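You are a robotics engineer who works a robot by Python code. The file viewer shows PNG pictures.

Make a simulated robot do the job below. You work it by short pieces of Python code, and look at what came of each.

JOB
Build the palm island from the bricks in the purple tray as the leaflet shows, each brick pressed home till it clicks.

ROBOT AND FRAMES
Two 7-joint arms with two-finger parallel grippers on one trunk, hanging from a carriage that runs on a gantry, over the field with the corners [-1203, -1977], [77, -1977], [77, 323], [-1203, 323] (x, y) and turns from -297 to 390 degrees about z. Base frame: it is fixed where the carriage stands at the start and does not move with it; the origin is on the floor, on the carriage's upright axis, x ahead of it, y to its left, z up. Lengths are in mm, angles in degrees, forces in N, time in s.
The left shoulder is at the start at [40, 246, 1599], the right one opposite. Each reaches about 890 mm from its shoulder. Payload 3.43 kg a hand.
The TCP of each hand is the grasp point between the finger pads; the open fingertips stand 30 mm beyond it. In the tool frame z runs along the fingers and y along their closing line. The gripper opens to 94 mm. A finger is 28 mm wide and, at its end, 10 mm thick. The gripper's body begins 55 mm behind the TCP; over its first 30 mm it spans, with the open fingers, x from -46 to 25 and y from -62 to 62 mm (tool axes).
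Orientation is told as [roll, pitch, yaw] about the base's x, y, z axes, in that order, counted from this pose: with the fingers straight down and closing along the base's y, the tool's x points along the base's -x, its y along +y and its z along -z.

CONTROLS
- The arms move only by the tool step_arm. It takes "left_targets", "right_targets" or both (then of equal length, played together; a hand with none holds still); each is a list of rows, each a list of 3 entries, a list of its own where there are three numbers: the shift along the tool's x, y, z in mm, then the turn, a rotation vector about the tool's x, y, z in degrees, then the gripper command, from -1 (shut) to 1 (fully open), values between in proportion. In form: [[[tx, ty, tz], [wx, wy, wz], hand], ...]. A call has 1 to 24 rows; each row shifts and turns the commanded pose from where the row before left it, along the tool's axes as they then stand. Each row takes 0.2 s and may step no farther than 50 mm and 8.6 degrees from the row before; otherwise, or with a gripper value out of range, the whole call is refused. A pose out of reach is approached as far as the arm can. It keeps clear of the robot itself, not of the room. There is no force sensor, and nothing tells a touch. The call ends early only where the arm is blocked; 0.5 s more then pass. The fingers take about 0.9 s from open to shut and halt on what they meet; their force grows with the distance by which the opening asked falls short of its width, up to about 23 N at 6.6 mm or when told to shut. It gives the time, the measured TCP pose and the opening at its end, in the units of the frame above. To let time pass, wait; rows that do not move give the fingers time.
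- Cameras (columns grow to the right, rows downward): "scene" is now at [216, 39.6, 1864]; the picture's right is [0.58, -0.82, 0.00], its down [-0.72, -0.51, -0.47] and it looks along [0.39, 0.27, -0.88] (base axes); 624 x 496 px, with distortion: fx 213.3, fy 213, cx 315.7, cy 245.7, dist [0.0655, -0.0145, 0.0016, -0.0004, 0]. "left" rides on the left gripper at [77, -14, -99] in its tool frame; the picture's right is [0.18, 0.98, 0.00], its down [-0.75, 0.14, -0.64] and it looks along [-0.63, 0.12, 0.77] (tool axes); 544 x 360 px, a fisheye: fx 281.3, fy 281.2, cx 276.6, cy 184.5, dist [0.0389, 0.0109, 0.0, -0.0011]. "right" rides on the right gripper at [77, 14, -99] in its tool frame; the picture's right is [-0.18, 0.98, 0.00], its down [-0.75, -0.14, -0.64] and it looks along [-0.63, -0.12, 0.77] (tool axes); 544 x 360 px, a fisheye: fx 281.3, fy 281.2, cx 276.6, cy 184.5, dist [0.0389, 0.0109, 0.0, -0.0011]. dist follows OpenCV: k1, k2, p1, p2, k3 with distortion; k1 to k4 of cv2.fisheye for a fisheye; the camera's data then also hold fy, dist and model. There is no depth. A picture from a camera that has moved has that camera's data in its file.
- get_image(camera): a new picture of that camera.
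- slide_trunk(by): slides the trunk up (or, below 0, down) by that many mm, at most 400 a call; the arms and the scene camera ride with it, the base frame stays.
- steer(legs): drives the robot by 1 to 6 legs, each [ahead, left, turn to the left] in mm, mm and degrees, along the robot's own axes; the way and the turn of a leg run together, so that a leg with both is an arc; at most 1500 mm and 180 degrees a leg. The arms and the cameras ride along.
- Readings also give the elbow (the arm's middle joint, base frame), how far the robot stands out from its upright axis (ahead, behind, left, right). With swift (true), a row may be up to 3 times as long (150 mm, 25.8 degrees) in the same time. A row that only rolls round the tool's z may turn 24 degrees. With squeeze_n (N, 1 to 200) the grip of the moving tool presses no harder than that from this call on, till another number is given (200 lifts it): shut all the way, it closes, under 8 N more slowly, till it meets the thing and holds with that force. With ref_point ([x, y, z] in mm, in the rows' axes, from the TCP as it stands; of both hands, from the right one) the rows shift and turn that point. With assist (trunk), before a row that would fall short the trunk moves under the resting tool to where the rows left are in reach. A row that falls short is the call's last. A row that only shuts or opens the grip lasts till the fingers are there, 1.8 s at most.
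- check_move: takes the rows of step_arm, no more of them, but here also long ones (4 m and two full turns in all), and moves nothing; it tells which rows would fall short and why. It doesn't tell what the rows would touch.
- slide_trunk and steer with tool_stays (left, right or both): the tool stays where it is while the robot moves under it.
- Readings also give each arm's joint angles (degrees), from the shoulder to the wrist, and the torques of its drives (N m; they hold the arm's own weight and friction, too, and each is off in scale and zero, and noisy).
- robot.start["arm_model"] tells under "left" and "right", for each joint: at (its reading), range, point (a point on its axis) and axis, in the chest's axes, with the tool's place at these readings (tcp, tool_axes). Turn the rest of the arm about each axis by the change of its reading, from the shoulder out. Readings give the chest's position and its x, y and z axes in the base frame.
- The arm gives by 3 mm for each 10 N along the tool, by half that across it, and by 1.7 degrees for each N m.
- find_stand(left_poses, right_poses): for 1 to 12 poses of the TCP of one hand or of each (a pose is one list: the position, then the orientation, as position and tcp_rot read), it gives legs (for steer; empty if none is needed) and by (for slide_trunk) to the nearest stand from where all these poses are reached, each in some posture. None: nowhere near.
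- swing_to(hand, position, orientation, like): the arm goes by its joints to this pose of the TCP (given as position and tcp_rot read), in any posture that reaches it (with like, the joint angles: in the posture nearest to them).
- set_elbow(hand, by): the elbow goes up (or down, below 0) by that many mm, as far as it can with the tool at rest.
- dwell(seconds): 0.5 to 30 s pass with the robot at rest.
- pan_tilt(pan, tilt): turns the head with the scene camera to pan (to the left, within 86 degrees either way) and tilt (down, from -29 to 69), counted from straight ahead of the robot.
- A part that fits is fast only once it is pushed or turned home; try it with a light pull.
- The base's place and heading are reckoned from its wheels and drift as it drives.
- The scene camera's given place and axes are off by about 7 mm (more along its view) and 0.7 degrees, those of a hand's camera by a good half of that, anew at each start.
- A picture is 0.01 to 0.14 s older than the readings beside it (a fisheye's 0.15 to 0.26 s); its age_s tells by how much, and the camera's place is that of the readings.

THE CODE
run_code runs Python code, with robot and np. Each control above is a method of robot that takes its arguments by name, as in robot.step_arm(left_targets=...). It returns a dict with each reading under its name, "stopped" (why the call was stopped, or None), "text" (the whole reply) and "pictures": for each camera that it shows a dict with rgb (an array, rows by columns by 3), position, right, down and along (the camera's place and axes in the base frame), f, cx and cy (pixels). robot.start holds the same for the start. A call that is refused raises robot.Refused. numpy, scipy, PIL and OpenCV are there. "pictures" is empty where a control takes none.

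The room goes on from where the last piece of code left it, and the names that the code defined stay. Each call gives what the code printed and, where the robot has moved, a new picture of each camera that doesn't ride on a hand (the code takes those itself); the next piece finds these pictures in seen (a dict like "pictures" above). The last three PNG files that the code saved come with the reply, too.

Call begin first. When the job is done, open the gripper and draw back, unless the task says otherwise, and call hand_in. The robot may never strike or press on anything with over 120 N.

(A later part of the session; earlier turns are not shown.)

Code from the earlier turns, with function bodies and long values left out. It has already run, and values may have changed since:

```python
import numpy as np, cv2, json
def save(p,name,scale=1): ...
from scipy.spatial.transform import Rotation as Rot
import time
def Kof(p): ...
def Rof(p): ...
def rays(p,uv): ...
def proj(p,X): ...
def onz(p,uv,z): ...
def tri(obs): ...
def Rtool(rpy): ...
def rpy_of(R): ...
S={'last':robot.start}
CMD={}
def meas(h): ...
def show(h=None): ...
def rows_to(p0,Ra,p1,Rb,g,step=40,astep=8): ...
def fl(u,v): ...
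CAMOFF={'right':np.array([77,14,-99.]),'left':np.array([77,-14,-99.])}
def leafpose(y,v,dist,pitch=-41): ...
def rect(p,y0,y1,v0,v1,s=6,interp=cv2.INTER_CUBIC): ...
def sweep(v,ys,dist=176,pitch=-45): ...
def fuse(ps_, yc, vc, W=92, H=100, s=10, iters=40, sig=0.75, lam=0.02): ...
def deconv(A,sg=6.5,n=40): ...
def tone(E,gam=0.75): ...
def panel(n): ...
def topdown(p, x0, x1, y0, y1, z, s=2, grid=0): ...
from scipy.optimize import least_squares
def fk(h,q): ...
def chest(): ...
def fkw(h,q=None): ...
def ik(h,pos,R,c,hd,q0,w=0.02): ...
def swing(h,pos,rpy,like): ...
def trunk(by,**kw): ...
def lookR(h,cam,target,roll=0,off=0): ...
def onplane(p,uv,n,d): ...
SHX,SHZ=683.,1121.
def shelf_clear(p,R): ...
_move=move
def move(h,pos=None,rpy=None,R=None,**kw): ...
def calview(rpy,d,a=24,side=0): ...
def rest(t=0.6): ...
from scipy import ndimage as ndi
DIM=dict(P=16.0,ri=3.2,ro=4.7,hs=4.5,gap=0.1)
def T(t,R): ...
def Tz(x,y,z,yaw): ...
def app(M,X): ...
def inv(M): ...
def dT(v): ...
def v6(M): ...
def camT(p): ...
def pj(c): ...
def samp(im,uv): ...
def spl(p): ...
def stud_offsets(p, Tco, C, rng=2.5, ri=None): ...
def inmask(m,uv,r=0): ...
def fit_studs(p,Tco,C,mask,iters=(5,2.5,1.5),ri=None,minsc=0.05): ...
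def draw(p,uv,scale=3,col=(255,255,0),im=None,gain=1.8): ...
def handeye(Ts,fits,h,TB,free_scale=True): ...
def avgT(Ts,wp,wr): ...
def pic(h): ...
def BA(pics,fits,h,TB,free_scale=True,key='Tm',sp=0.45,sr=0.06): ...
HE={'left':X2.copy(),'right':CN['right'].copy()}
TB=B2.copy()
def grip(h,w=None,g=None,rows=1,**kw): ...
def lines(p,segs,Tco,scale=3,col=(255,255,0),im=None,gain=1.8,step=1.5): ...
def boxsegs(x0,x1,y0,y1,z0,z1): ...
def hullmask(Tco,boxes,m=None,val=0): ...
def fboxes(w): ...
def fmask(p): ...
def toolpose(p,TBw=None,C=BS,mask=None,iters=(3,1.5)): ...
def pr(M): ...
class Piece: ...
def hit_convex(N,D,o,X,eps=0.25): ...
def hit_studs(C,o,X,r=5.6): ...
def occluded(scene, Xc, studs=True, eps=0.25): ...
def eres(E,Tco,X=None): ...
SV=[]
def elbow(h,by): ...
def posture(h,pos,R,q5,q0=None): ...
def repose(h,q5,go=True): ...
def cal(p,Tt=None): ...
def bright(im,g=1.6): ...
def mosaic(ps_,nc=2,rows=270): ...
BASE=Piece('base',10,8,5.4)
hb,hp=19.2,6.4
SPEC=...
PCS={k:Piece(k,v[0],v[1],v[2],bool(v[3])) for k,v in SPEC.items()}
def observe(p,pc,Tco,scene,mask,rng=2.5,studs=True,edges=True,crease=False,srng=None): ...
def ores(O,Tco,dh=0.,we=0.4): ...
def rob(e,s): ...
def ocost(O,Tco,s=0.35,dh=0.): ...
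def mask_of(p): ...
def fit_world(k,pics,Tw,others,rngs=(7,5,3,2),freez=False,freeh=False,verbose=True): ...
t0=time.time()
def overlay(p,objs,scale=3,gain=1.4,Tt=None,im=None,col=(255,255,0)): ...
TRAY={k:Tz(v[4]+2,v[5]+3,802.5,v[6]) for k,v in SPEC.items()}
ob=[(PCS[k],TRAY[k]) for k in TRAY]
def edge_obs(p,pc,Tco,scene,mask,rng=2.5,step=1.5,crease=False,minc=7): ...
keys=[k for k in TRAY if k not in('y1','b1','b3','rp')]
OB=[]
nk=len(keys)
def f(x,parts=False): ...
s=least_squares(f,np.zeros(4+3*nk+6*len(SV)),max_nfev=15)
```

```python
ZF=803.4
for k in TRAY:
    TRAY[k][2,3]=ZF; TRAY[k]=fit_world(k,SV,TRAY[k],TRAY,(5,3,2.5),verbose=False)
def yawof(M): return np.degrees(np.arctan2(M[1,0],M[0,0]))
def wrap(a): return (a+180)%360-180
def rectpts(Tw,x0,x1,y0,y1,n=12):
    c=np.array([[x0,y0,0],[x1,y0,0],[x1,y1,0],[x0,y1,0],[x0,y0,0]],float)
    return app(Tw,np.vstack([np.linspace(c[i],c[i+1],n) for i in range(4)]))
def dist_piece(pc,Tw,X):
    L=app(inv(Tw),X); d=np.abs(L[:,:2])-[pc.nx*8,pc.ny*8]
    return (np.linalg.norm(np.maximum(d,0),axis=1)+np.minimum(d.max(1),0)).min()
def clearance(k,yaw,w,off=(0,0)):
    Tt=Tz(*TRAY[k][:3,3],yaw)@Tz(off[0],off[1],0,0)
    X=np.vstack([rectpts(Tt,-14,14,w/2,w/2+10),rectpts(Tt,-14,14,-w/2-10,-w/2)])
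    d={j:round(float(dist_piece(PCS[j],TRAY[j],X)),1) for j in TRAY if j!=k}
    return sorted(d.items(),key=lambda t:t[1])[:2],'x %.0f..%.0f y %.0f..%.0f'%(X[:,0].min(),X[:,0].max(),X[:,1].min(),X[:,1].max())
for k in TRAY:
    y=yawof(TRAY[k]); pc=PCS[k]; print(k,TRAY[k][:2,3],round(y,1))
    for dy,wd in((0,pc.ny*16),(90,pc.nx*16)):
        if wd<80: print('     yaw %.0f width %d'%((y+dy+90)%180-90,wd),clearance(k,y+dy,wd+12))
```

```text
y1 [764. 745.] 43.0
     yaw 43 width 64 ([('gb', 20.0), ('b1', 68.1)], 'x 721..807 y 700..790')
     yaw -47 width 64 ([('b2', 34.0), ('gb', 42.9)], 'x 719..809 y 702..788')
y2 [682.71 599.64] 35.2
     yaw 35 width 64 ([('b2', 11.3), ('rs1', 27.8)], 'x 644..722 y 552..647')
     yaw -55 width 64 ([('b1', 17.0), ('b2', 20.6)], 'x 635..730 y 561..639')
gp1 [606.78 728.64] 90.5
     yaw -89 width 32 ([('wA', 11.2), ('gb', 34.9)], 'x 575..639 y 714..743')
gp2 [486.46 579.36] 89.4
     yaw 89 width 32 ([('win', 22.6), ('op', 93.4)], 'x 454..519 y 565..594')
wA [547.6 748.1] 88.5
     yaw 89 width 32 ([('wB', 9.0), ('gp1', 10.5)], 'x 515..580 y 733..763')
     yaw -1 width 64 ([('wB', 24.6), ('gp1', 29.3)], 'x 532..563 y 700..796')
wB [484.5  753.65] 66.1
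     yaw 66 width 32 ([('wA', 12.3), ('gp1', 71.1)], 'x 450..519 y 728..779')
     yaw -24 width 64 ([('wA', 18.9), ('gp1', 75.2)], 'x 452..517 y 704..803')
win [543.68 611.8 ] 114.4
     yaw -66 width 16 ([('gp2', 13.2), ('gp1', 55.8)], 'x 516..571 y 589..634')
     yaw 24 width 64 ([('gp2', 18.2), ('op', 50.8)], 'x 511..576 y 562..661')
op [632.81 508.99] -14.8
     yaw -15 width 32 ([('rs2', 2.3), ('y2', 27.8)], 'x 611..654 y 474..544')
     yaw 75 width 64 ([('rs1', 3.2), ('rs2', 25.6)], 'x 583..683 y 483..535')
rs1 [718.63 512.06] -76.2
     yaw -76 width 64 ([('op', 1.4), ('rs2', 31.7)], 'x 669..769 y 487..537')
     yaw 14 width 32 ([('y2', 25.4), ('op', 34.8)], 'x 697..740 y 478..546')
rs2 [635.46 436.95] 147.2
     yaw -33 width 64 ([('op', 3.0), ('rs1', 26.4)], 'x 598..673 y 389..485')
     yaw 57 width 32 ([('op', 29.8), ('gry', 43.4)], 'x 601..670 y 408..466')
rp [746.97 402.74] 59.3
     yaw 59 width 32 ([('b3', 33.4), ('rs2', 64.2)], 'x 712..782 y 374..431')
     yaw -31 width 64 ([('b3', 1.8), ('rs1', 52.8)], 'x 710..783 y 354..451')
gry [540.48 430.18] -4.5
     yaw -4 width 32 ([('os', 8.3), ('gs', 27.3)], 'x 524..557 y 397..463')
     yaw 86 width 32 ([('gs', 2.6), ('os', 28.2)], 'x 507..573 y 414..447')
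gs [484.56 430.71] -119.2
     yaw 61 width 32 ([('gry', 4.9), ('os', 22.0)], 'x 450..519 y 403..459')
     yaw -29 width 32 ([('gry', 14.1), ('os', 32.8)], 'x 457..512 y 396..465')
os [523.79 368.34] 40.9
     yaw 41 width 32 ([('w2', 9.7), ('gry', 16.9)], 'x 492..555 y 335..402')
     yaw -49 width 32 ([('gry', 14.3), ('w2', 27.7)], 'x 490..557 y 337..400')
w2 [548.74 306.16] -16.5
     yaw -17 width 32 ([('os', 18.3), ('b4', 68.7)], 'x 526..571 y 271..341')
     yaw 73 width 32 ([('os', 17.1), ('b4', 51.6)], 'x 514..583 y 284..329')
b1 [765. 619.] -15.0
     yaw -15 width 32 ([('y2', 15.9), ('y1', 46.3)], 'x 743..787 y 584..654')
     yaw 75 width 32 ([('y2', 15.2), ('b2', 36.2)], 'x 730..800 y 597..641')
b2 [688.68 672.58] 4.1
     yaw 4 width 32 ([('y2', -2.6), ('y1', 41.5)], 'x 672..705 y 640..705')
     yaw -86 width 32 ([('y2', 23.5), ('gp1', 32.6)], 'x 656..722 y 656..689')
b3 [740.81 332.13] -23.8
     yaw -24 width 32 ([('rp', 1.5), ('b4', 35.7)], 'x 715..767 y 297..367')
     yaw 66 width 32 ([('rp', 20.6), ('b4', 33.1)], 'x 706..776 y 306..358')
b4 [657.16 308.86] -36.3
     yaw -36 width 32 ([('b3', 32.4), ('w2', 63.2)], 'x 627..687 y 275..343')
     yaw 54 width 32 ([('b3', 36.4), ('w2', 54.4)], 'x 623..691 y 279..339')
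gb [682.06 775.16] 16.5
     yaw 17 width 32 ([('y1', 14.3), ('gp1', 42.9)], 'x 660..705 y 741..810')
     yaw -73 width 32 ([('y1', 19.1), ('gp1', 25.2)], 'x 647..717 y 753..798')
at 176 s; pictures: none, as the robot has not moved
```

```python
def look(h='left',t=0.5):
    rest(t); return pic(h)
def ypose(h='left'): return rpy_of(CMD[h][1])[2]
def zoom(p,objs,Tt=None,cen=(280,125),half=(150,110),scale=4,gain=1.5):
    im=overlay(p,objs,scale,gain,Tt); x0=max(0,cen[0]-half[0]);y0=max(0,cen[1]-half[1])
    return im[y0*scale:(cen[1]+half[1])*scale,x0*scale:(cen[0]+half[0])*scale]
def hover_pick(k,yaw,w,off=(0,0),z=870):
    t=app(Tz(*TRAY[k][:3,3],yaw),[off[0],off[1],0])
    if t[0]>618:
        if CMD['left'][0][0]<620: 
            move('left',[615,t[1],max(CMD['left'][0][2],890)],[0,0,yaw],g=w/47-1,quiet=True); move('left',[615,t[1],870],quiet=True)
    else: move('left',[t[0],t[1],max(CMD['left'][0][2],z)],[0,0,yaw],g=w/47-1,quiet=True)
    move('left',[t[0],t[1],z],[0,0,yaw],g=w/47-1,extra=2); p=look()
    TRAY[k]=fit_world(k,[p],TRAY[k],TRAY,(7,5,3,2.5)); return p
def snapyaw(k,yaw):
    y=yawof(TRAY[k]); return yaw+((y-yaw+45)%90-45)
def lower_pick(k,yaw,zg,off=(0,0),tol=0.6):
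    # zg: fingertip height above the tray floor
    yaw=snapyaw(k,yaw); corr=np.zeros(3)
    t=app(Tz(*TRAY[k][:3,3],yaw),[off[0],off[1],0]); move('left',[t[0],t[1],CMD['left'][0][2]],[0,0,yaw],quiet=True)
    move('left',[t[0],t[1],ZF+30+zg+1.5],step=10,extra=2,quiet=True)
    zs=[]
    for it in range(5):
        p=look(); TRAY[k]=fit_world(k,[p],TRAY[k],TRAY,(3,2),verbose=it==0); yaw=snapyaw(k,yaw)
        t=app(Tz(*TRAY[k][:3,3],yaw),[off[0],off[1],30+zg]); cur=pr(p['Ta']); cur[2]=p['Tm'][2,3]
        e=t-cur[:3]; ey=wrap(yaw-cur[5]); print('  err',e,round(ey,2),'tilt',cur[3:5])
        if np.abs(e).max()<tol and abs(ey)<0.5: break
        if it<4: move('left',CMD['left'][0]+e,[0,0,ypose()+ey],extra=2,quiet=True)
    return p
move('left',[612,560,905],[0,0,-55],quiet=True)
p=hover_pick('y2',-55,80)
save(zoom(p,[(PCS[k],TRAY[k]) for k in TRAY]),'a.png')
```

```text
Traceback (most recent call last):
  File "code41", line 32, in <module>
    p=hover_pick('y2',-55,80)
  File "code41", line 14, in hover_pick
    move('left',[t[0],t[1],z],[0,0,yaw],g=w/47-1,extra=2); p=look()
    ~~~~^^^^^^^^^^^^^^^^^^^^^^^^^^^^^^^^^^^^^^^^^^^^^^^^^
  File "code21", line 19, in move
    if p[1]>-400 and shelf_clear(p,Rt)<2: raise RuntimeError('shelf at %s'%p)
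                                          ^^^^^^^^^^^^^^^^^^^^^^^^^^^^^^^^^^^
RuntimeError: shelf at [625.16 599.64 870.  ]
at 179 s; pictures: scene
```

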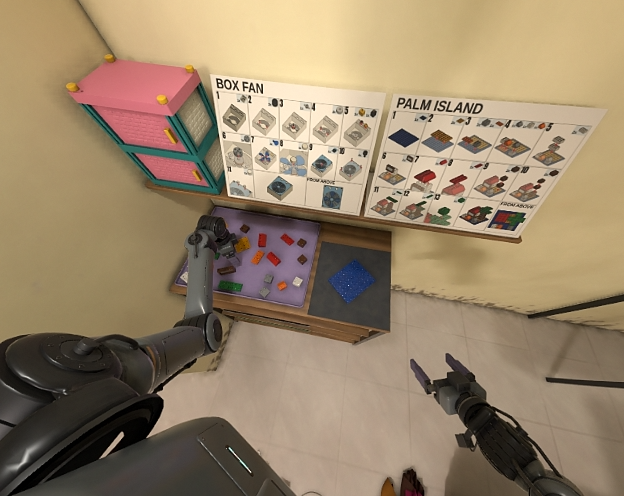

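```python
def shelf_clear(p,R):
    w=np.array(p)-190*R[:,2]; dx=SHX-w[0]; dz=SHZ-w[2]
    return max(dx-56,dz-42,np.hypot(dx-17,dz)-40 if dx>17 and dz>0 else -1)
BUILT={}   # name -> pose in base-plate frame
HELD={'k':None,'T':None}
def world_objs():
    o={k:(PCS[k],TRAY[k]) for k in TRAY}
    o.update({k:(PCS[k],TBW@BUILT[k]) for k in BUILT}); o['base']=(BASE,TBW); return o
TBW=TB@Tz(0,0,4.5-4.4-5.4,0)
def boxpts(b,n=5):
    return np.array([[x,y,z] for x in np.linspace(b[0],b[1],n) for y in np.linspace(b[2],b[3],n) for z in(b[4],(b[4]+b[5])/2,b[5]) if x in(b[0],b[1]) or y in(b[2],b[3])])
def hand_pts(h,w):
    a=w/2;B=[]
    for s in(1,-1):
        for b in[(-14,14,a,a+10,0,30),(-15,15,a-2,a+17,-55,0)]: B.append((b[0],b[1],min(s*b[2],s*b[3]),max(s*b[2],s*b[3]),b[4],b[5]))
    X=np.vstack([boxpts(b) for b in B]+[boxpts((-46,25,-64,64,-85,-55),9),boxpts((55,100,CAMOFF[h][1]-22,CAMOFF[h][1]+22,-120,-78))])
    if h=='left' and HELD['k']:
        pc=PCS[HELD['k']]; X=np.vstack([X,app(HELD['T'],boxpts((-pc.nx*8,pc.nx*8,-pc.ny*8,pc.ny*8,0,pc.h),9))])
    return X
def gap_to(pc,Tw,X):
    L=app(inv(Tw),X); d=np.c_[np.abs(L[:,:2])-[pc.nx*8,pc.ny*8],L[:,2]-pc.h-4.4]
    return (np.linalg.norm(np.maximum(d,0),axis=1)+np.minimum(d.max(1),0)).min()
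def path_gap(h,p0,Ra,p1,Rb,ws,skip=()):
    X=np.vstack([hand_pts(h,w) for w in ws]); rv=Rot.from_matrix(Ra.T@Rb).as_rotvec(); best=(1e9,None)
    n=int(max(np.linalg.norm(p1-p0),np.linalg.norm(rv)*80)/5)+1; ob=world_objs()
    for t in np.linspace(0,1,n+1)[1:]:
        p=p0+(p1-p0)*t; Xw=app(T(p,Ra@Rot.from_rotvec(rv*t).as_matrix()),X)
        for k,(pc,Tw) in ob.items():
            if k in skip or np.linalg.norm(Tw[:2,3]-p[:2])>220: continue
            best=min(best,(gap_to(pc,Tw,Xw),k),key=lambda a:a[0])
    return best
def move(h,pos=None,rpy=None,R=None,margin=4,skip=(),**kw):
    p0,Ra=CMD[h]
    p1=p0 if pos is None else np.array(pos,float)
    Rb=R if R is not None else (Ra if rpy is None else Rtool(rpy))
    rv=Rot.from_matrix(Ra.T@Rb).as_rotvec()
    for t in np.linspace(0.05,1,20):
        p=p0+(p1-p0)*t;Rt=Ra@Rot.from_rotvec(rv*t).as_matrix()
        if p[1]>-400 and shelf_clear(p,Rt)<2: raise RuntimeError('shelf at %s'%p)
    if margin is not None:
        ws=[S['last'][h+'_gripper_width']]+([(kw['g']+1)*47] if kw.get('g') is not None else [])
        d,k=path_gap(h,p0,Ra,p1,Rb,ws,skip)
        if d<margin: raise RuntimeError('gap %.1f to %s'%(d,k))
    return _move(h,p1,R=Rb,**kw)
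print('gap now',path_gap('left',*CMD['left'],*CMD['left'],[80]))
move('left',[615,599.6,895],margin=0,extra=2); p=look(); w0=TRAY['win'].copy()
print(v6(w0)[[0,1,5]]); 
move('left',[590,599.6,905],[0,0,-20],extra=2); p=look(); fit_world('win',[p],TRAY['win'],TRAY,(5,3,2.5))
save(zoom(p,[(PCS[k],TRAY[k]) for k in TRAY]),'a.png')
```

```text
gap now (np.float64(3.971229120028936), 'win')
left [613.1, 598.7, 894.9] [0.0, -0.2, -55.2] w 80.2 q [7.8, 6.4, 52.3, 84.1, -28.1, -94.4, -55.2] t 179.8 stopped None
[543.68 611.8  114.36]
left [589.8, 598.4, 904.3] [0.1, -0.2, -19.7] w 80.2 q [4.5, 2.9, 51.0, 91.3, -12.8, -96.3, -33.5] t 181.8 stopped None
win  [543.53 611.69 803.4  114.36] dh 0.00 views 1 studs 4 0.14 edges 99 0.38
at 182 s; pictures: scene, a.png
```

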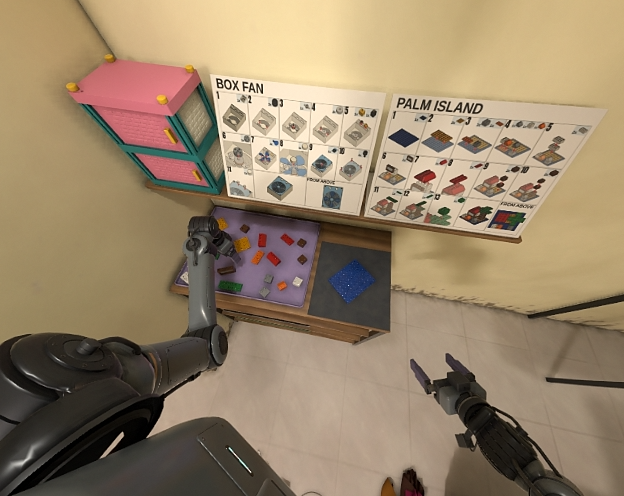

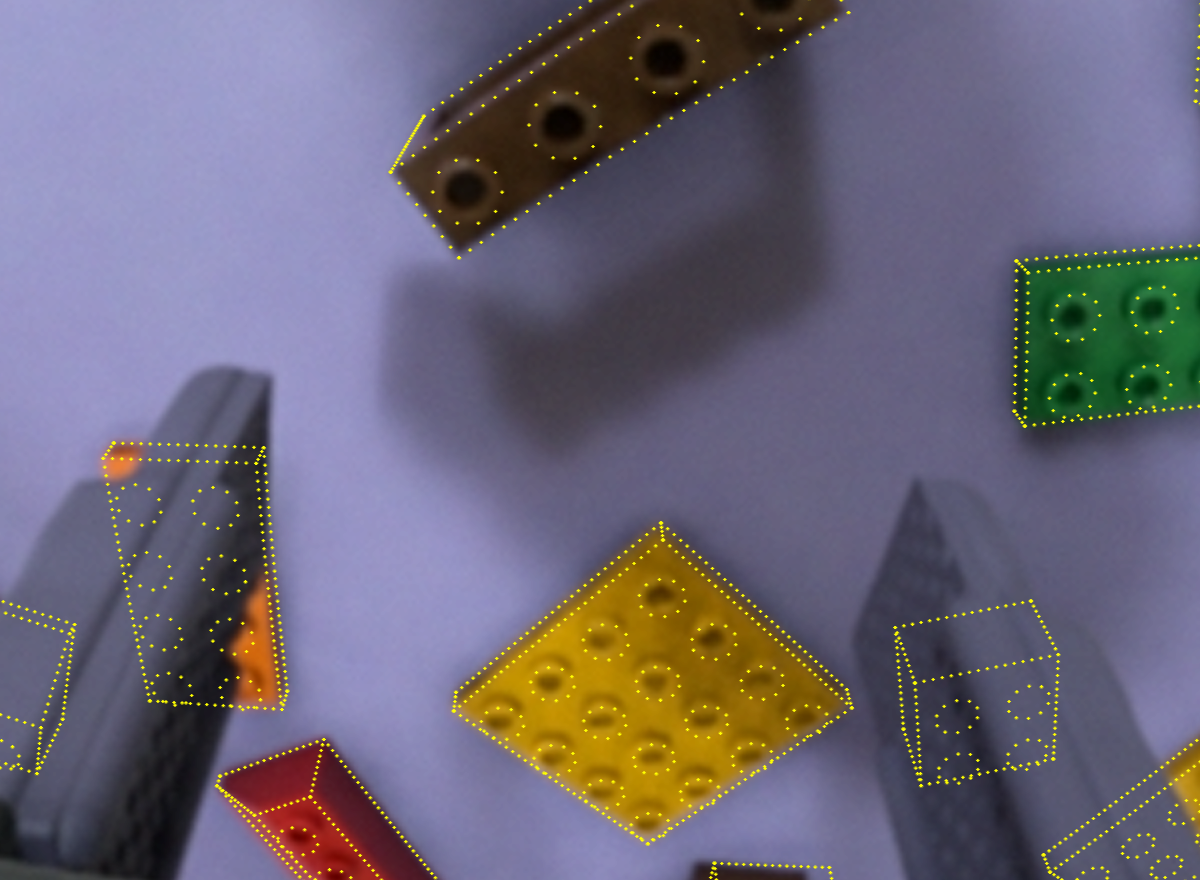

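```python
def hover_pick(k,yaw,w,off=(0,0),z=870,yin=None):
    t=app(Tz(*TRAY[k][:3,3],yaw),[off[0],off[1],0])
    if t[0]>618:
        if CMD['left'][0][0]<620:
            yy=t[1] if yin is None else yin
            move('left',[615,yy,max(CMD['left'][0][2],890)],[0,0,yaw],g=w/47-1,quiet=True)
            if CMD['left'][0][2]>890: move('left',[615,yy,890],quiet=True)
            move('left',[min(640,t[0]),yy,z],quiet=True)
    else: move('left',[t[0],t[1],max(CMD['left'][0][2],z)],[0,0,yaw],g=w/47-1,quiet=True)
    move('left',[t[0],t[1],z],[0,0,yaw],g=w/47-1,extra=2); p=look()
    TRAY[k]=fit_world(k,[p],TRAY[k],TRAY,(7,5,3,2.5)); return p
def lower_pick(k,yaw,zg,off=(0,0),tol=0.6,margin=1.5):
    yaw=snapyaw(k,yaw)
    t=app(Tz(*TRAY[k][:3,3],yaw),[off[0],off[1],0]); move('left',[t[0],t[1],CMD['left'][0][2]],[0,0,yaw],quiet=True,margin=margin)
    move('left',[t[0],t[1],ZF+30+zg+1.],step=10,extra=2,quiet=True,margin=margin)
    for it in range(5):
        p=look(); TRAY[k]=fit_world(k,[p],TRAY[k],TRAY,(3,2),verbose=it==0); yaw=snapyaw(k,yaw)
        t=app(Tz(*TRAY[k][:3,3],yaw),[off[0],off[1],30+zg]); cur=pr(p['Ta']); cur[2]=p['Tm'][2,3]
        e=t-cur[:3]; ey=wrap(yaw-cur[5]); print('  err',e,round(ey,2),'tilt',cur[3:5])
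        if np.abs(e).max()<tol and abs(ey)<0.5: break
        if it<4: move('left',CMD['left'][0]+e,[0,0,ypose()+ey],extra=2,quiet=True,margin=None)
    return p
p=hover_pick('y2',-55,80)
p=lower_pick('y2',-55,2.2)
fit_world('y2',[p],TRAY['y2'],TRAY,(2,2),freez=True)
save(zoom(p,[(PCS[k],TRAY[k]) for k in TRAY]),'a.png')
```

```text
left [681.7, 598.9, 870.6] [0.0, 0.0, -54.9] w 80.2 q [14.9, 16.6, 43.0, 63.8, -23.3, -85.6, -52.6] t 186.0 stopped None
y2   [682.74 600.95 803.4   35.37] dh 0.00 views 1 studs 16 0.15 edges 150 0.65
y2   [682.51 600.44 803.4   35.54] dh 0.00 views 1 studs 16 0.19 edges 137 0.73
  err [ 0.64 -0.39 -1.2 ] 0.35 tilt [-0.02 -0.1 ]
  err [-0.25 -0.64 -0.49] -0.14 tilt [-0.05 -0.13]
  err [-0.39  0.29  0.65] -0.19 tilt [-0.07 -0.16]
  err [-0.26  0.2   0.65] -0.15 tilt [-0.07 -0.16]
  err [-0.01 -0.82 -0.55] 0.33 tilt [-0.   -0.13]
y2   [682.62 599.39 802.91  35.43] dh 0.00 views 1 studs 16 0.16 edges 143 0.48
at 194 s; pictures: scene, a.png
```

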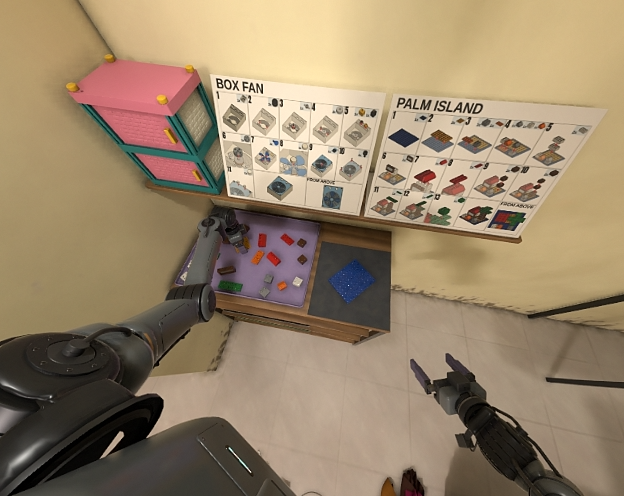

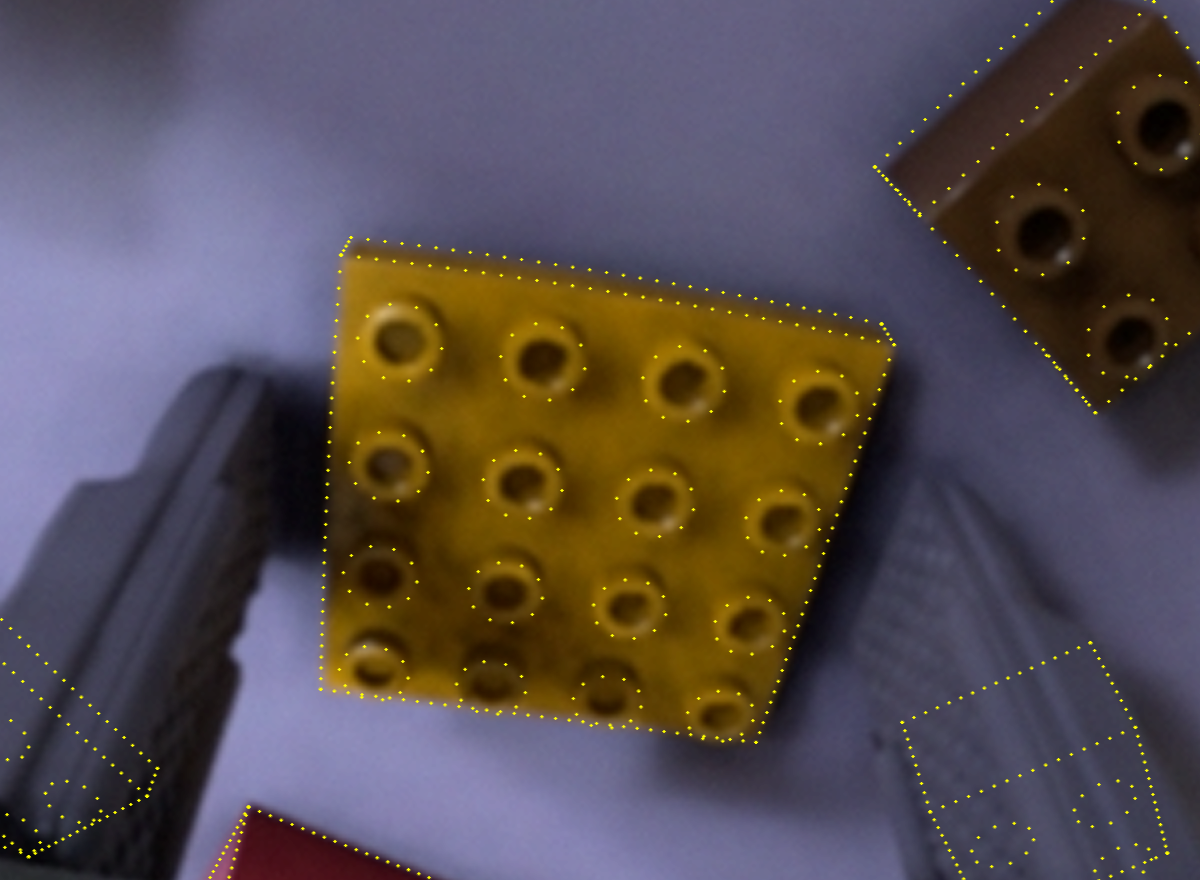

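```python
DIM['gap']=0.3
for pc in PCS.values(): pc.build()
DIM['gap']=0.2; BASE.build(); DIM['gap']=0.3
def fit_hand(p,Ttp,k,sig=(3,1.0,0.4,1,1,1),rngs=(4,2.5,2),verbose=True):
    pc=PCS[k]; Xi=inv(HE['left']); d=np.zeros(6); mask=mask_of(p)
    Rw=T([0,0,0],Ttp[:3,:3])
    def Tx(d): # shift and turn in tool axes about the piece's bottom centre
        M=Ttp.copy(); M[:3,3]+=d[:3]; M[:3,:3]=Rot.from_rotvec(np.radians(d[3:])).as_matrix()@Ttp[:3,:3]; return M
    for rng in rngs:
        Tco=Xi@Tx(d); O=observe(p,pc,Tco,[(pc,Tco)],mask,rng)
        s=least_squares(lambda d:np.r_[ocost(O,Xi@Tx(d),max(.35,rng/5)),d/np.array(sig)],d); d=s.x
    M=Tx(d); a,b=ores(O,Xi@M)
    if verbose: print('in hand',M[:3,3],'turn',d[3:],'moved',d[:3],'studs',len(a)//2,'%.2f'%(np.median(np.abs(a)) if len(a) else 0),'edges',len(b),'%.2f'%(np.median(np.abs(b)) if len(b) else 0))
    return M
def squared(Ttp):
    R=np.round(Ttp[:3,:3]); M=T(Ttp[:3,3],R); M[1,3]=0; return M
def close_on(k,p):
    Ttp=inv(p['Ta'])@TRAY[k]; Ttp[2,3]=p['Tm'][2,3]-ZF; print('before',Ttp[:3,3])
    w=grip('left',g=-1,rows=2); print('width',w); p=look(); print(p['w'])
    HELD['k']=k; HELD['T0']=squared(Ttp); HELD['T']=fit_hand(p,HELD['T0'],k); HELD['from']=TRAY.pop(k); return p
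p=close_on('y2',p)
move('left',CMD['left'][0]+[0,0,33],step=12,extra=2,margin=None); p=look()
HELD['T']=fit_hand(p,HELD['T0'],'y2'); fit_hand(p,HELD['T0'],'y2',sig=(5,5,5,5,5,5))
def heldobj(p): return [(PCS[HELD['k']],p.get('Tv',p['Ta'])@HELD['T'])]
save(zoom(p,heldobj(p)),'a.png')
```

```text
before [-0.59 -0.48 32.75]
width 62.9
62.9
in hand [-0.89  0.15 33.13] turn [-0.05  0.06  0.01] moved [-0.31  0.15  0.38] studs 14 0.13 edges 84 0.36
left [682.9, 601.2, 869.1] [0.0, -0.1, -55.0] w 62.9 q [15.0, 17.2, 43.0, 62.8, -23.7, -85.0, -52.3] t 196.3 stopped None
in hand [-0.92  0.13 33.16] turn [0.01 0.04 0.07] moved [-0.34  0.13  0.41] studs 14 0.13 edges 84 0.46
in hand [-1.12  0.15 33.46] turn [ 0.02 -0.11  0.05] moved [-0.54  0.15  0.71] studs 14 0.17 edges 84 0.44
at 197 s; pictures: scene, a.png
```

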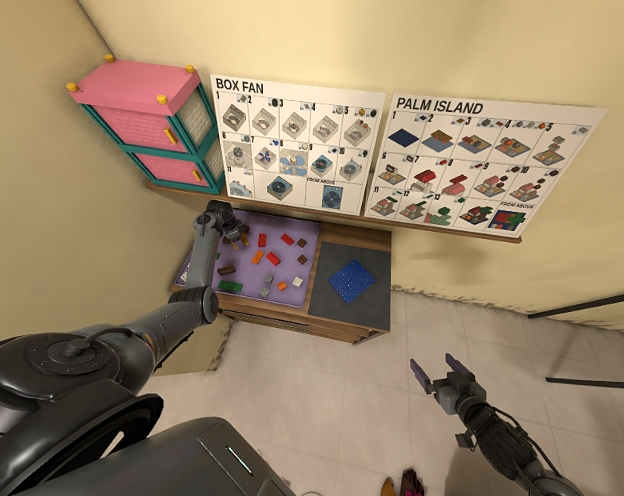

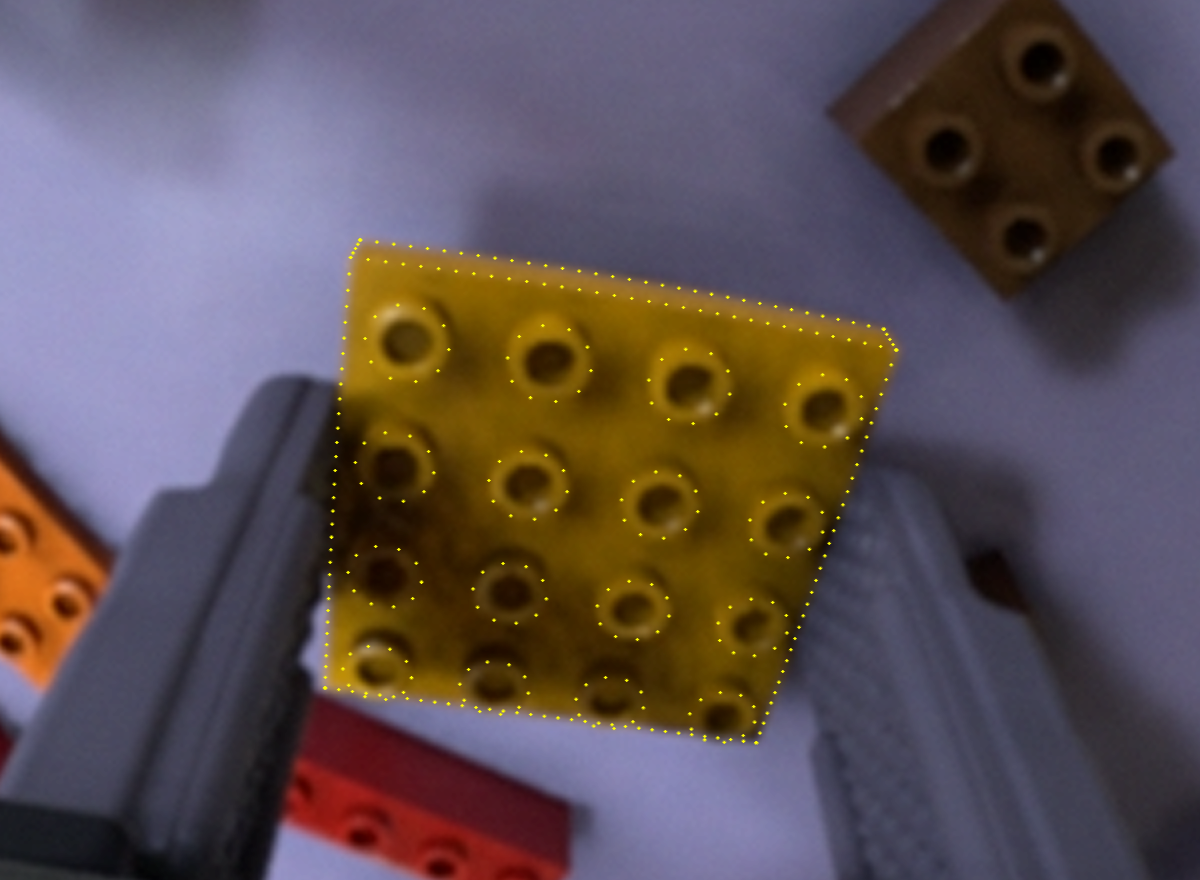

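```python
def retreat(z=895):
    c=CMD['left'][0]
    if c[0]>642: move('left',[640,c[1],min(c[2],872)],quiet=True)
    c=CMD['left'][0]
    if c[0]>618: move('left',[615,c[1],890],quiet=True)
    c=CMD['left'][0]
    if c[2]<z: move('left',[c[0],c[1],z],quiet=True)
def at(u,v,z,yaw=0): return Tz((u-5)*16,(v-4)*16,5.4+z,yaw)
GOAL={'y2':at(3,5,0),'y1':at(7,5,0),'gry':at(8,1,0),'op':at(3,1,0),'gs':at(8,1,hb),'w2':at(2,1,hp),'os':at(4,1,hp),
 'wA':at(3,6,hp),'wB':at(3,6,hp+hb),'win':at(3,3.5,hp),'rsL':at(2,5,hp+2*hb,180),'rsR':at(4,5,hp+2*hb),'rp':at(3,5,hp+3*hb,90),
 'B1':at(8,5,hp),'B2':at(8,5,hp+hb),'B3':at(8,5,hp+2*hb),'B4':at(8,5,hp+3*hb),'gpA':at(8,5,hp+4*hb),'gpB':at(8,5,2*hp+4*hb,90),'gb':at(8,5,3*hp+4*hb)}
def goal_for(k,Gm,tyaw):
    # choose the symmetric copy of the goal whose tool yaw (in the base plate's frame) is nearest to tyaw
    pc=PCS[k]; sy=[0] if pc.slope else [0,90,180,270] if pc.nx==pc.ny else [0,180]
    c=[Gm@Tz(0,0,0,a) for a in sy]; e=[abs(wrap(rpy_of((g@inv(HELD['T']))[:3,:3])[2]-tyaw)) for g in c]
    assert min(e)<10,e
    return c[int(np.argmin(e))]
def tool_for(Gm,dz): 
    M=TBW@Tz(0,0,dz,0)@Gm@inv(HELD['T']); return M[:3,3],rpy_of(M[:3,:3])
retreat()
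Gm=goal_for('y2',GOAL['y2'],0); P,rpy=tool_for(Gm,12); print(P,rpy)
move('left',[P[0],P[1],895],[0,0,rpy[2]]); move('left',P,extra=2)
move('right',[400,-120,900],[0,-45,40]); move('right',[470,-50,860],[0,-45,48],extra=2)
p=look(); pr_=pic('right')
def flip(im): return np.ascontiguousarray(im[::-1,::-1])
save(zoom(p,heldobj(p)+[(BASE,TBW)],half=(200,120),scale=3),'a.png'); save(flip(pr_['rgb']),'b.png',2.5)
```

```text
[588.23 117.38 853.31] [  0.01  -0.04 -41.86]
left [588.5, 116.9, 897.0] [0.3, 0.2, -41.9] w 62.9 q [18.9, -4.5, -13.8, 71.8, -3.8, -91.3, 1.0] t 201.8 stopped None
left [588.1, 117.3, 854.4] [-0.2, -0.2, -41.9] w 62.9 q [19.7, -4.7, -13.7, 63.9, -3.7, -84.0, 0.8] t 202.6 stopped None
right [398.5, -118.9, 901.3] [-0.1, -45.2, 40.5] w 94.2 q [6.3, 33.0, -20.8, 87.9, -55.5, -14.3, 17.2] t 203.9 stopped None
right [470.8, -50.7, 861.9] [0.0, -45.3, 48.1] w 94.2 q [19.4, 21.0, -31.5, 68.7, -53.9, -14.6, 7.5] t 205.3 stopped None
at 206 s; pictures: scene, a.png, b.png
```

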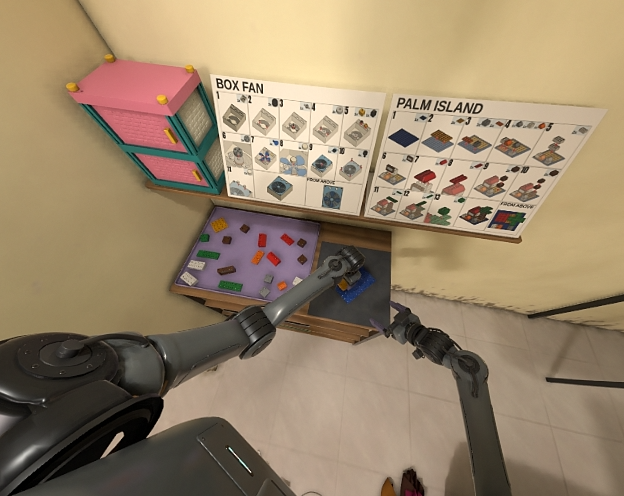

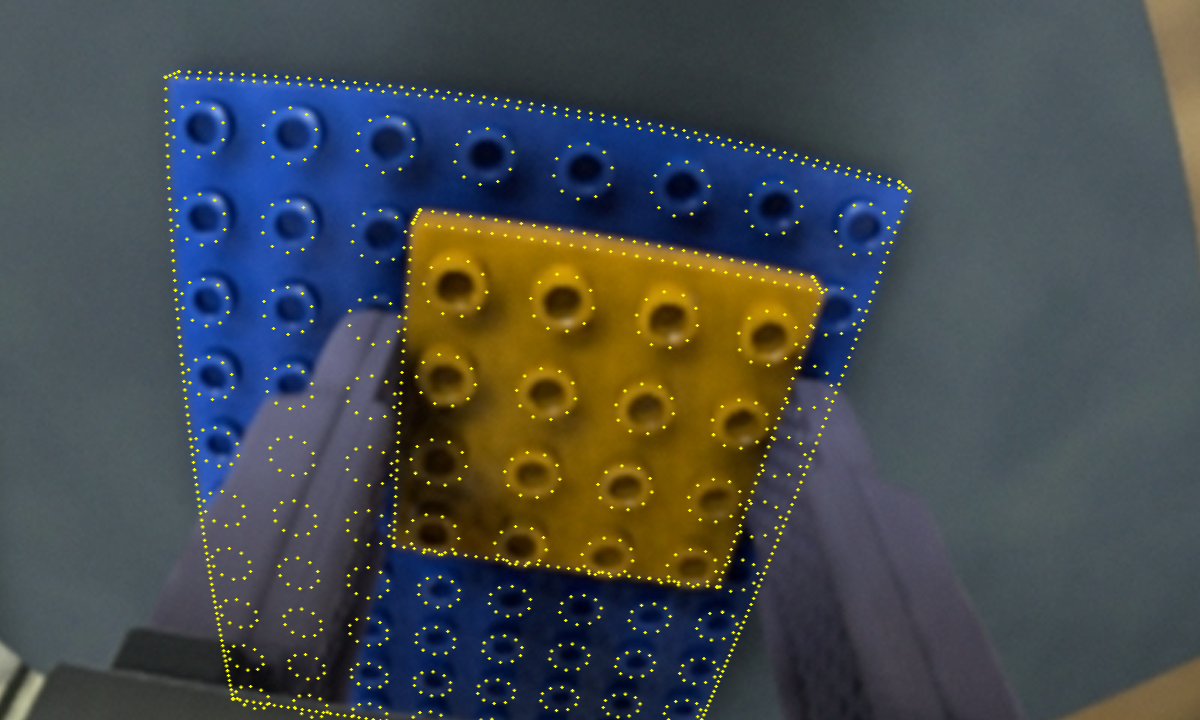

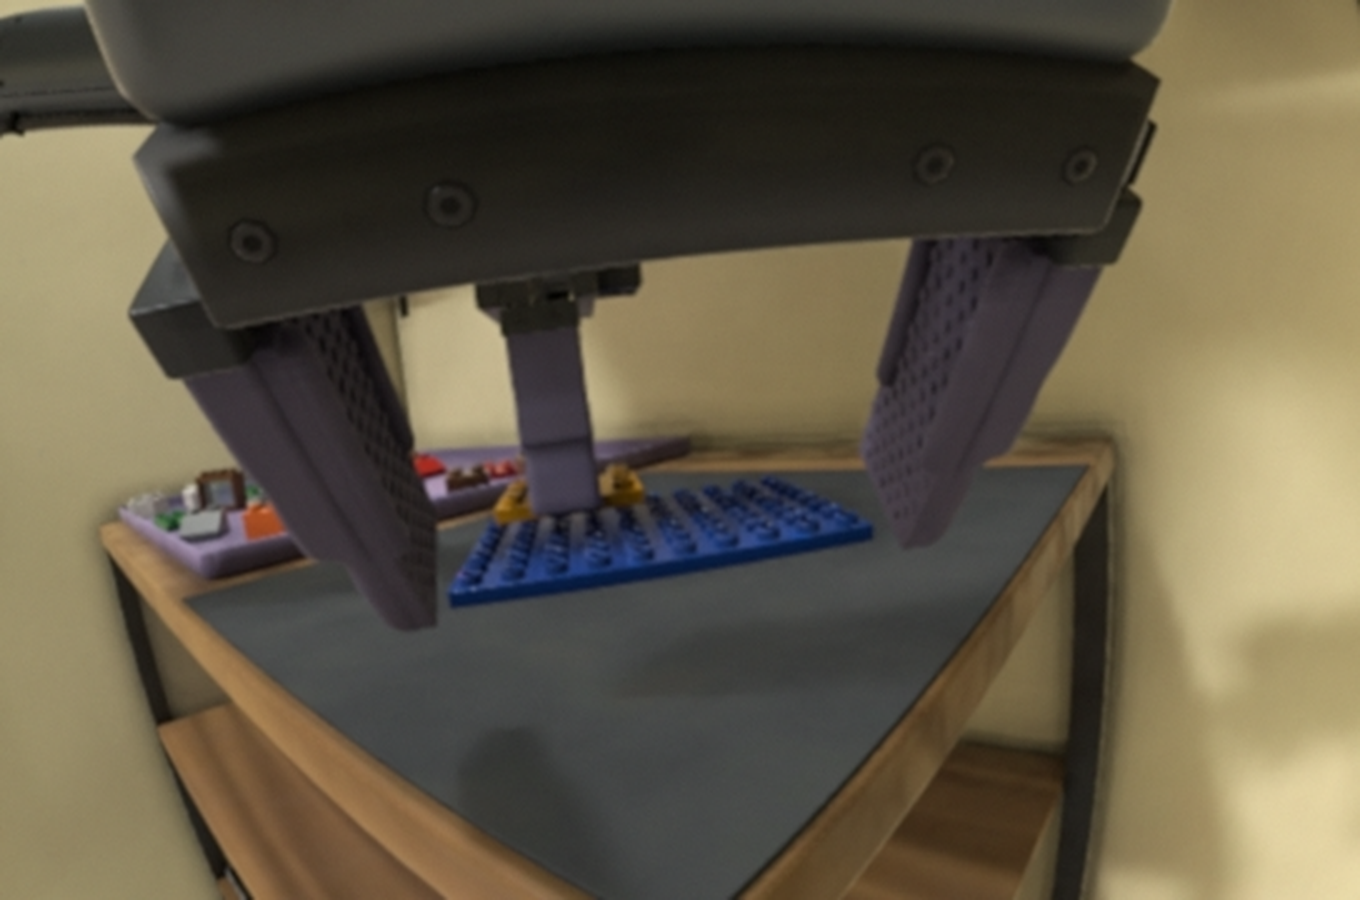

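```python
def struct(): return [(BASE,np.eye(4))]+[(PCS[k],BUILT[k]) for k in BUILT]
def locate(p,rngs=(4,2),edges=False,extra=(),verbose=False,update=True,sxy=3.):
    # tool pose in the base plate's frame, from the studs (and edges) of all that is built
    global TBW
    X=HE[p['hand']]; T0=inv(TBW)@p['Tm']; d=np.zeros(6); mask=mask_of(p); Ta=inv(TBW)@p['Ta']
    def Tx(d): 
        M=T0.copy(); M[:3,3]+=d[:3]; M[:3,:3]=Rot.from_rotvec(np.radians(d[3:])).as_matrix()@T0[:3,:3]; return M
    st=struct()
    for rng in rngs:
        Tc=inv(Tx(d)@X); sc=[(pc,Tc@M) for pc,M in st]+[(pc,Tc@M) for pc,M in extra]
        if HELD['k'] and p['hand']=='left': sc.append((PCS[HELD['k']],inv(X)@HELD['T']))
        obs=[(observe(p,pc,Tc@M,sc,mask,rng,edges=edges,srng=rng*.75),M) for pc,M in st]
        def f(d):
            Tc=inv(Tx(d)@X); return np.concatenate([ocost(O,Tc@M,max(.35,rng/5)) for O,M in obs]+[d/[sxy,sxy,.45,.06,.06,sxy/2]])
        s=least_squares(f,d); d=s.x
    Tb=Tx(d); Tc=inv(Tb@X); a=np.concatenate([ores(O,Tc@M)[0] for O,M in obs])
    p['Tb']=Tb; p['n']=len(a)//2; p['rms']=float(np.median(np.abs(a))) if len(a) else 9; p['obs']=obs; p['sd']=np.sqrt(np.diag(np.linalg.inv(s.jac.T@s.jac)))
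    if update and p['hand']=='left' and p['n']>=4:
        N=p['Ta']@inv(Tb); c=np.r_[Tb[:2,3],0]; yw=yawof(N); N2=Tz(0,0,0,yw); pw=app(N,np.r_[Tb[:3,3]]); N2[:2,3]=pw[:2]-app(N2,c)[:2]; N2[2,3]=TBW[2,3]
        sh=np.r_[N2[:2,3]-TBW[:2,3],wrap(yw-yawof(TBW))]
        if np.abs(sh[:2]).max()>2 or abs(sh[2])>.7: print('  base moved by',sh); TBW=N2
        else: TBW=Tz(*(TBW[:2,3]+.5*sh[:2]),TBW[2,3],yawof(TBW)+.5*sh[2])
    p['Tv']=TBW@Tb
    if verbose: print('locate n',p['n'],'rms %.2f'%p['rms'],'d',d,'sd',p['sd'][[0,1,2,5]])
    return Tb
def place_err(p,Gm,refit=False):
    if refit: HELD['T']=fit_hand(p,HELD['T'],HELD['k'],sig=(2,.5,.15,.5,1,.5),rngs=(2.5,2),verbose=False)
    Tb=locate(p); M=Tb@HELD['T']
    e=M[:3,3]-Gm[:3,3]; r=Rot.from_matrix(M[:3,:3]@Gm[:3,:3].T).as_rotvec(degrees=True); return e,r
def nudge(de,dr=(0,0,0),extra=2,step=10):
    # shift/turn in the base plate's axes, about the fingertips
    P,R=CMD['left']; Rw=TBW[:3,:3]; Q=Rot.from_rotvec(Rw@np.radians(dr)).as_matrix(); tip=P+R[:,2]*32
    move('left',tip+Q@(P-tip)+Rw@np.array(de,float),R=Q@R,extra=extra,quiet=True,margin=None,step=step,check=False)
def cmd_over(p): return (p['cmd'][2,3]-p['Tv'][2,3])
def servo(Gm,dz,tol=0.3,n=8,tolz=0.9):
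    for it in range(n):
        p=look(); e,r=place_err(p,Gm); print('  e',e,'r',r,'n',p['n'],'rms %.2f'%p['rms'])
        ee=e-[0,0,dz]
        if np.hypot(*ee[:2])<tol and abs(ee[2])<tolz and np.abs(r).max()<0.3: break
        if it<n-1: nudge(-ee*np.where(np.abs(ee)>[.15,.15,.5],1,0),-r*np.where(np.abs(r)>.15,.9,0))
    return p,e,r
HELD['T']=fit_hand(p,HELD['T0'],'y2'); locate(p,verbose=True); locate(p,edges=True,verbose=True,update=False)
p,e,r=servo(Gm,6.5)
pr_=pic('right'); save(flip(pr_['rgb'])[150:280,150:380],'b.png',6)
```

```text
in hand [-0.74  0.22 32.73] turn [-0.34 -0.2  -0.02] moved [-0.15  0.22 -0.03] studs 14 0.08 edges 84 0.76
locate n 14 rms 0.07 d [ 0.58 -0.15  0.12 -0.    0.   -0.05] sd [0.1  0.08 0.18 0.08]
locate n 14 rms 0.06 d [ 0.48  0.03  0.04 -0.    0.    0.01] sd [0.09 0.08 0.14 0.07]
  e [-0.66 -0.82 13.46] r [ 0.17 -0.31 -0.04] n 14 rms 0.07
  e [0.2  0.42 7.26] r [ 0.2  -0.34  0.01] n 15 rms 0.05
  e [0.12 0.38 6.16] r [ 0.17  0.35 -0.  ] n 15 rms 0.07
  e [-0.    0.1   5.67] r [-0.17 -0.   -0.03] n 15 rms 0.09
at 210 s; pictures: scene, b.png
```

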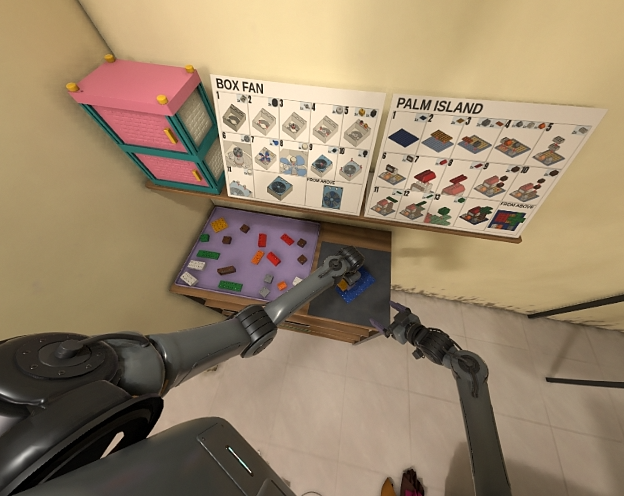

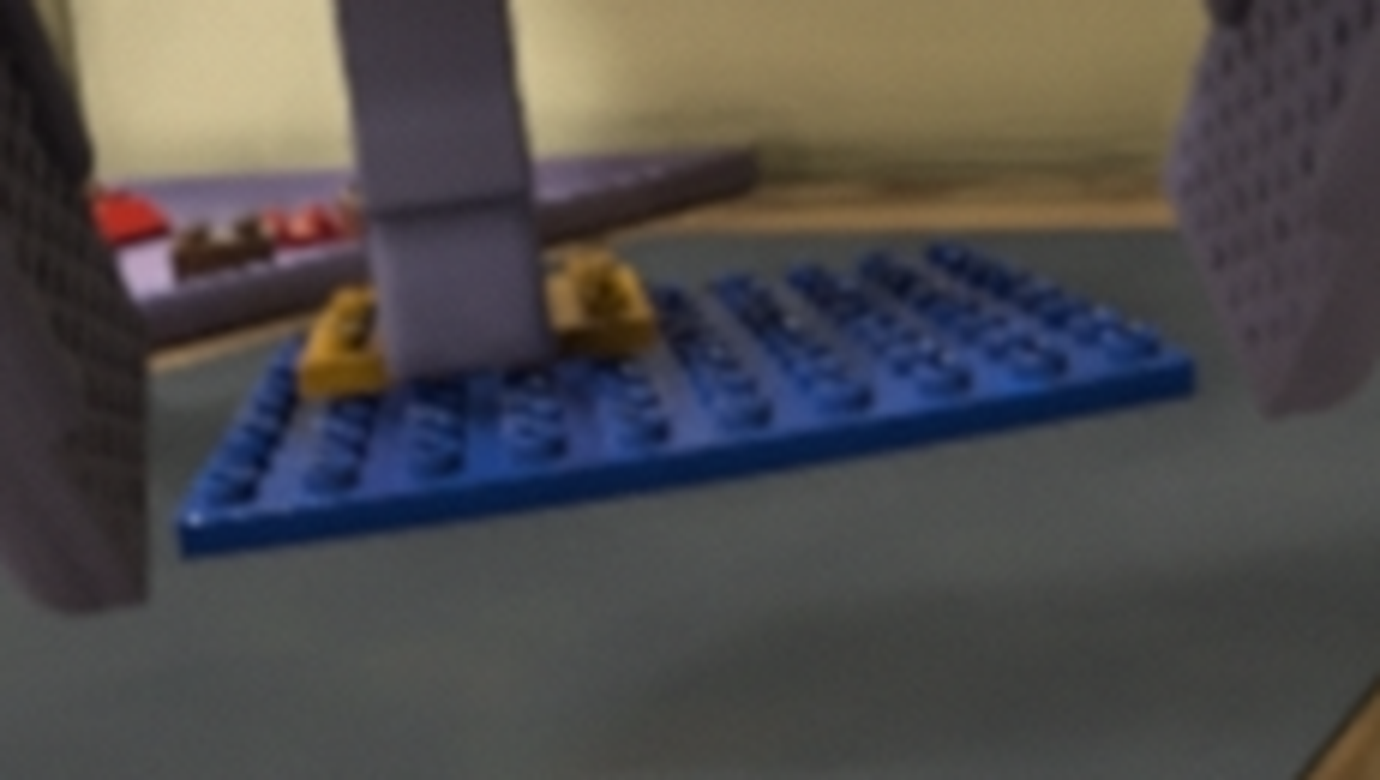

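```python
def tq(): return np.array(S['last']['left_joint torques'])
def descend(Gm,steps,fix=True,refit=True):
    for dzz in steps:
        nudge([0,0,-dzz]); p=look(); e,r=place_err(p,Gm,refit)
        print('  e',e,'r',r,'over %.1f'%cmd_over(p),'held',HELD['T'][:3,3],'w',p['w'],'tq',tq()[[0,1,3,5]])
    return p,e,r
p,e,r=descend(Gm,[1.3,1.3,1.3,1.5,1.5,2])
pr_=pic('right'); save(flip(pr_['rgb'])[150:280,150:380],'b.png',6)
```

```text
e [0.05 0.08 4.57] r [-0.1   0.06 -0.01] over -1.2 held [-0.73  0.21 32.73] w 62.9 tq [16.38 -4.03  8.89 -0.07]
  e [ 0.23 -0.01  3.68] r [-0.03  0.1  -0.  ] over -1.6 held [-0.75  0.22 32.74] w 62.9 tq [16.05 -4.47  8.23  0.51]
  e [ 0.22 -0.    3.69] r [-0.02  0.01  0.01] over -2.9 held [-0.74  0.22 32.74] w 62.9 tq [15.16 -3.95  7.4   0.46]
  e [0.22 0.   3.58] r [-0.01 -0.01  0.02] over -4.3 held [-0.74  0.22 32.74] w 62.9 tq [14.66 -3.45  6.93  0.68]
  e [0.23 0.   3.45] r [-0.03  0.07  0.02] over -5.7 held [-0.75  0.21 32.74] w 62.9 tq [14.06 -3.29  6.27  0.95]
  e [ 0.26 -0.01  3.31] r [-0.09  0.04  0.  ] over -7.5 held [-0.76  0.2  32.75] w 62.9 tq [12.41 -2.08  4.18  1.59]
at 217 s; pictures: scene, b.png
```

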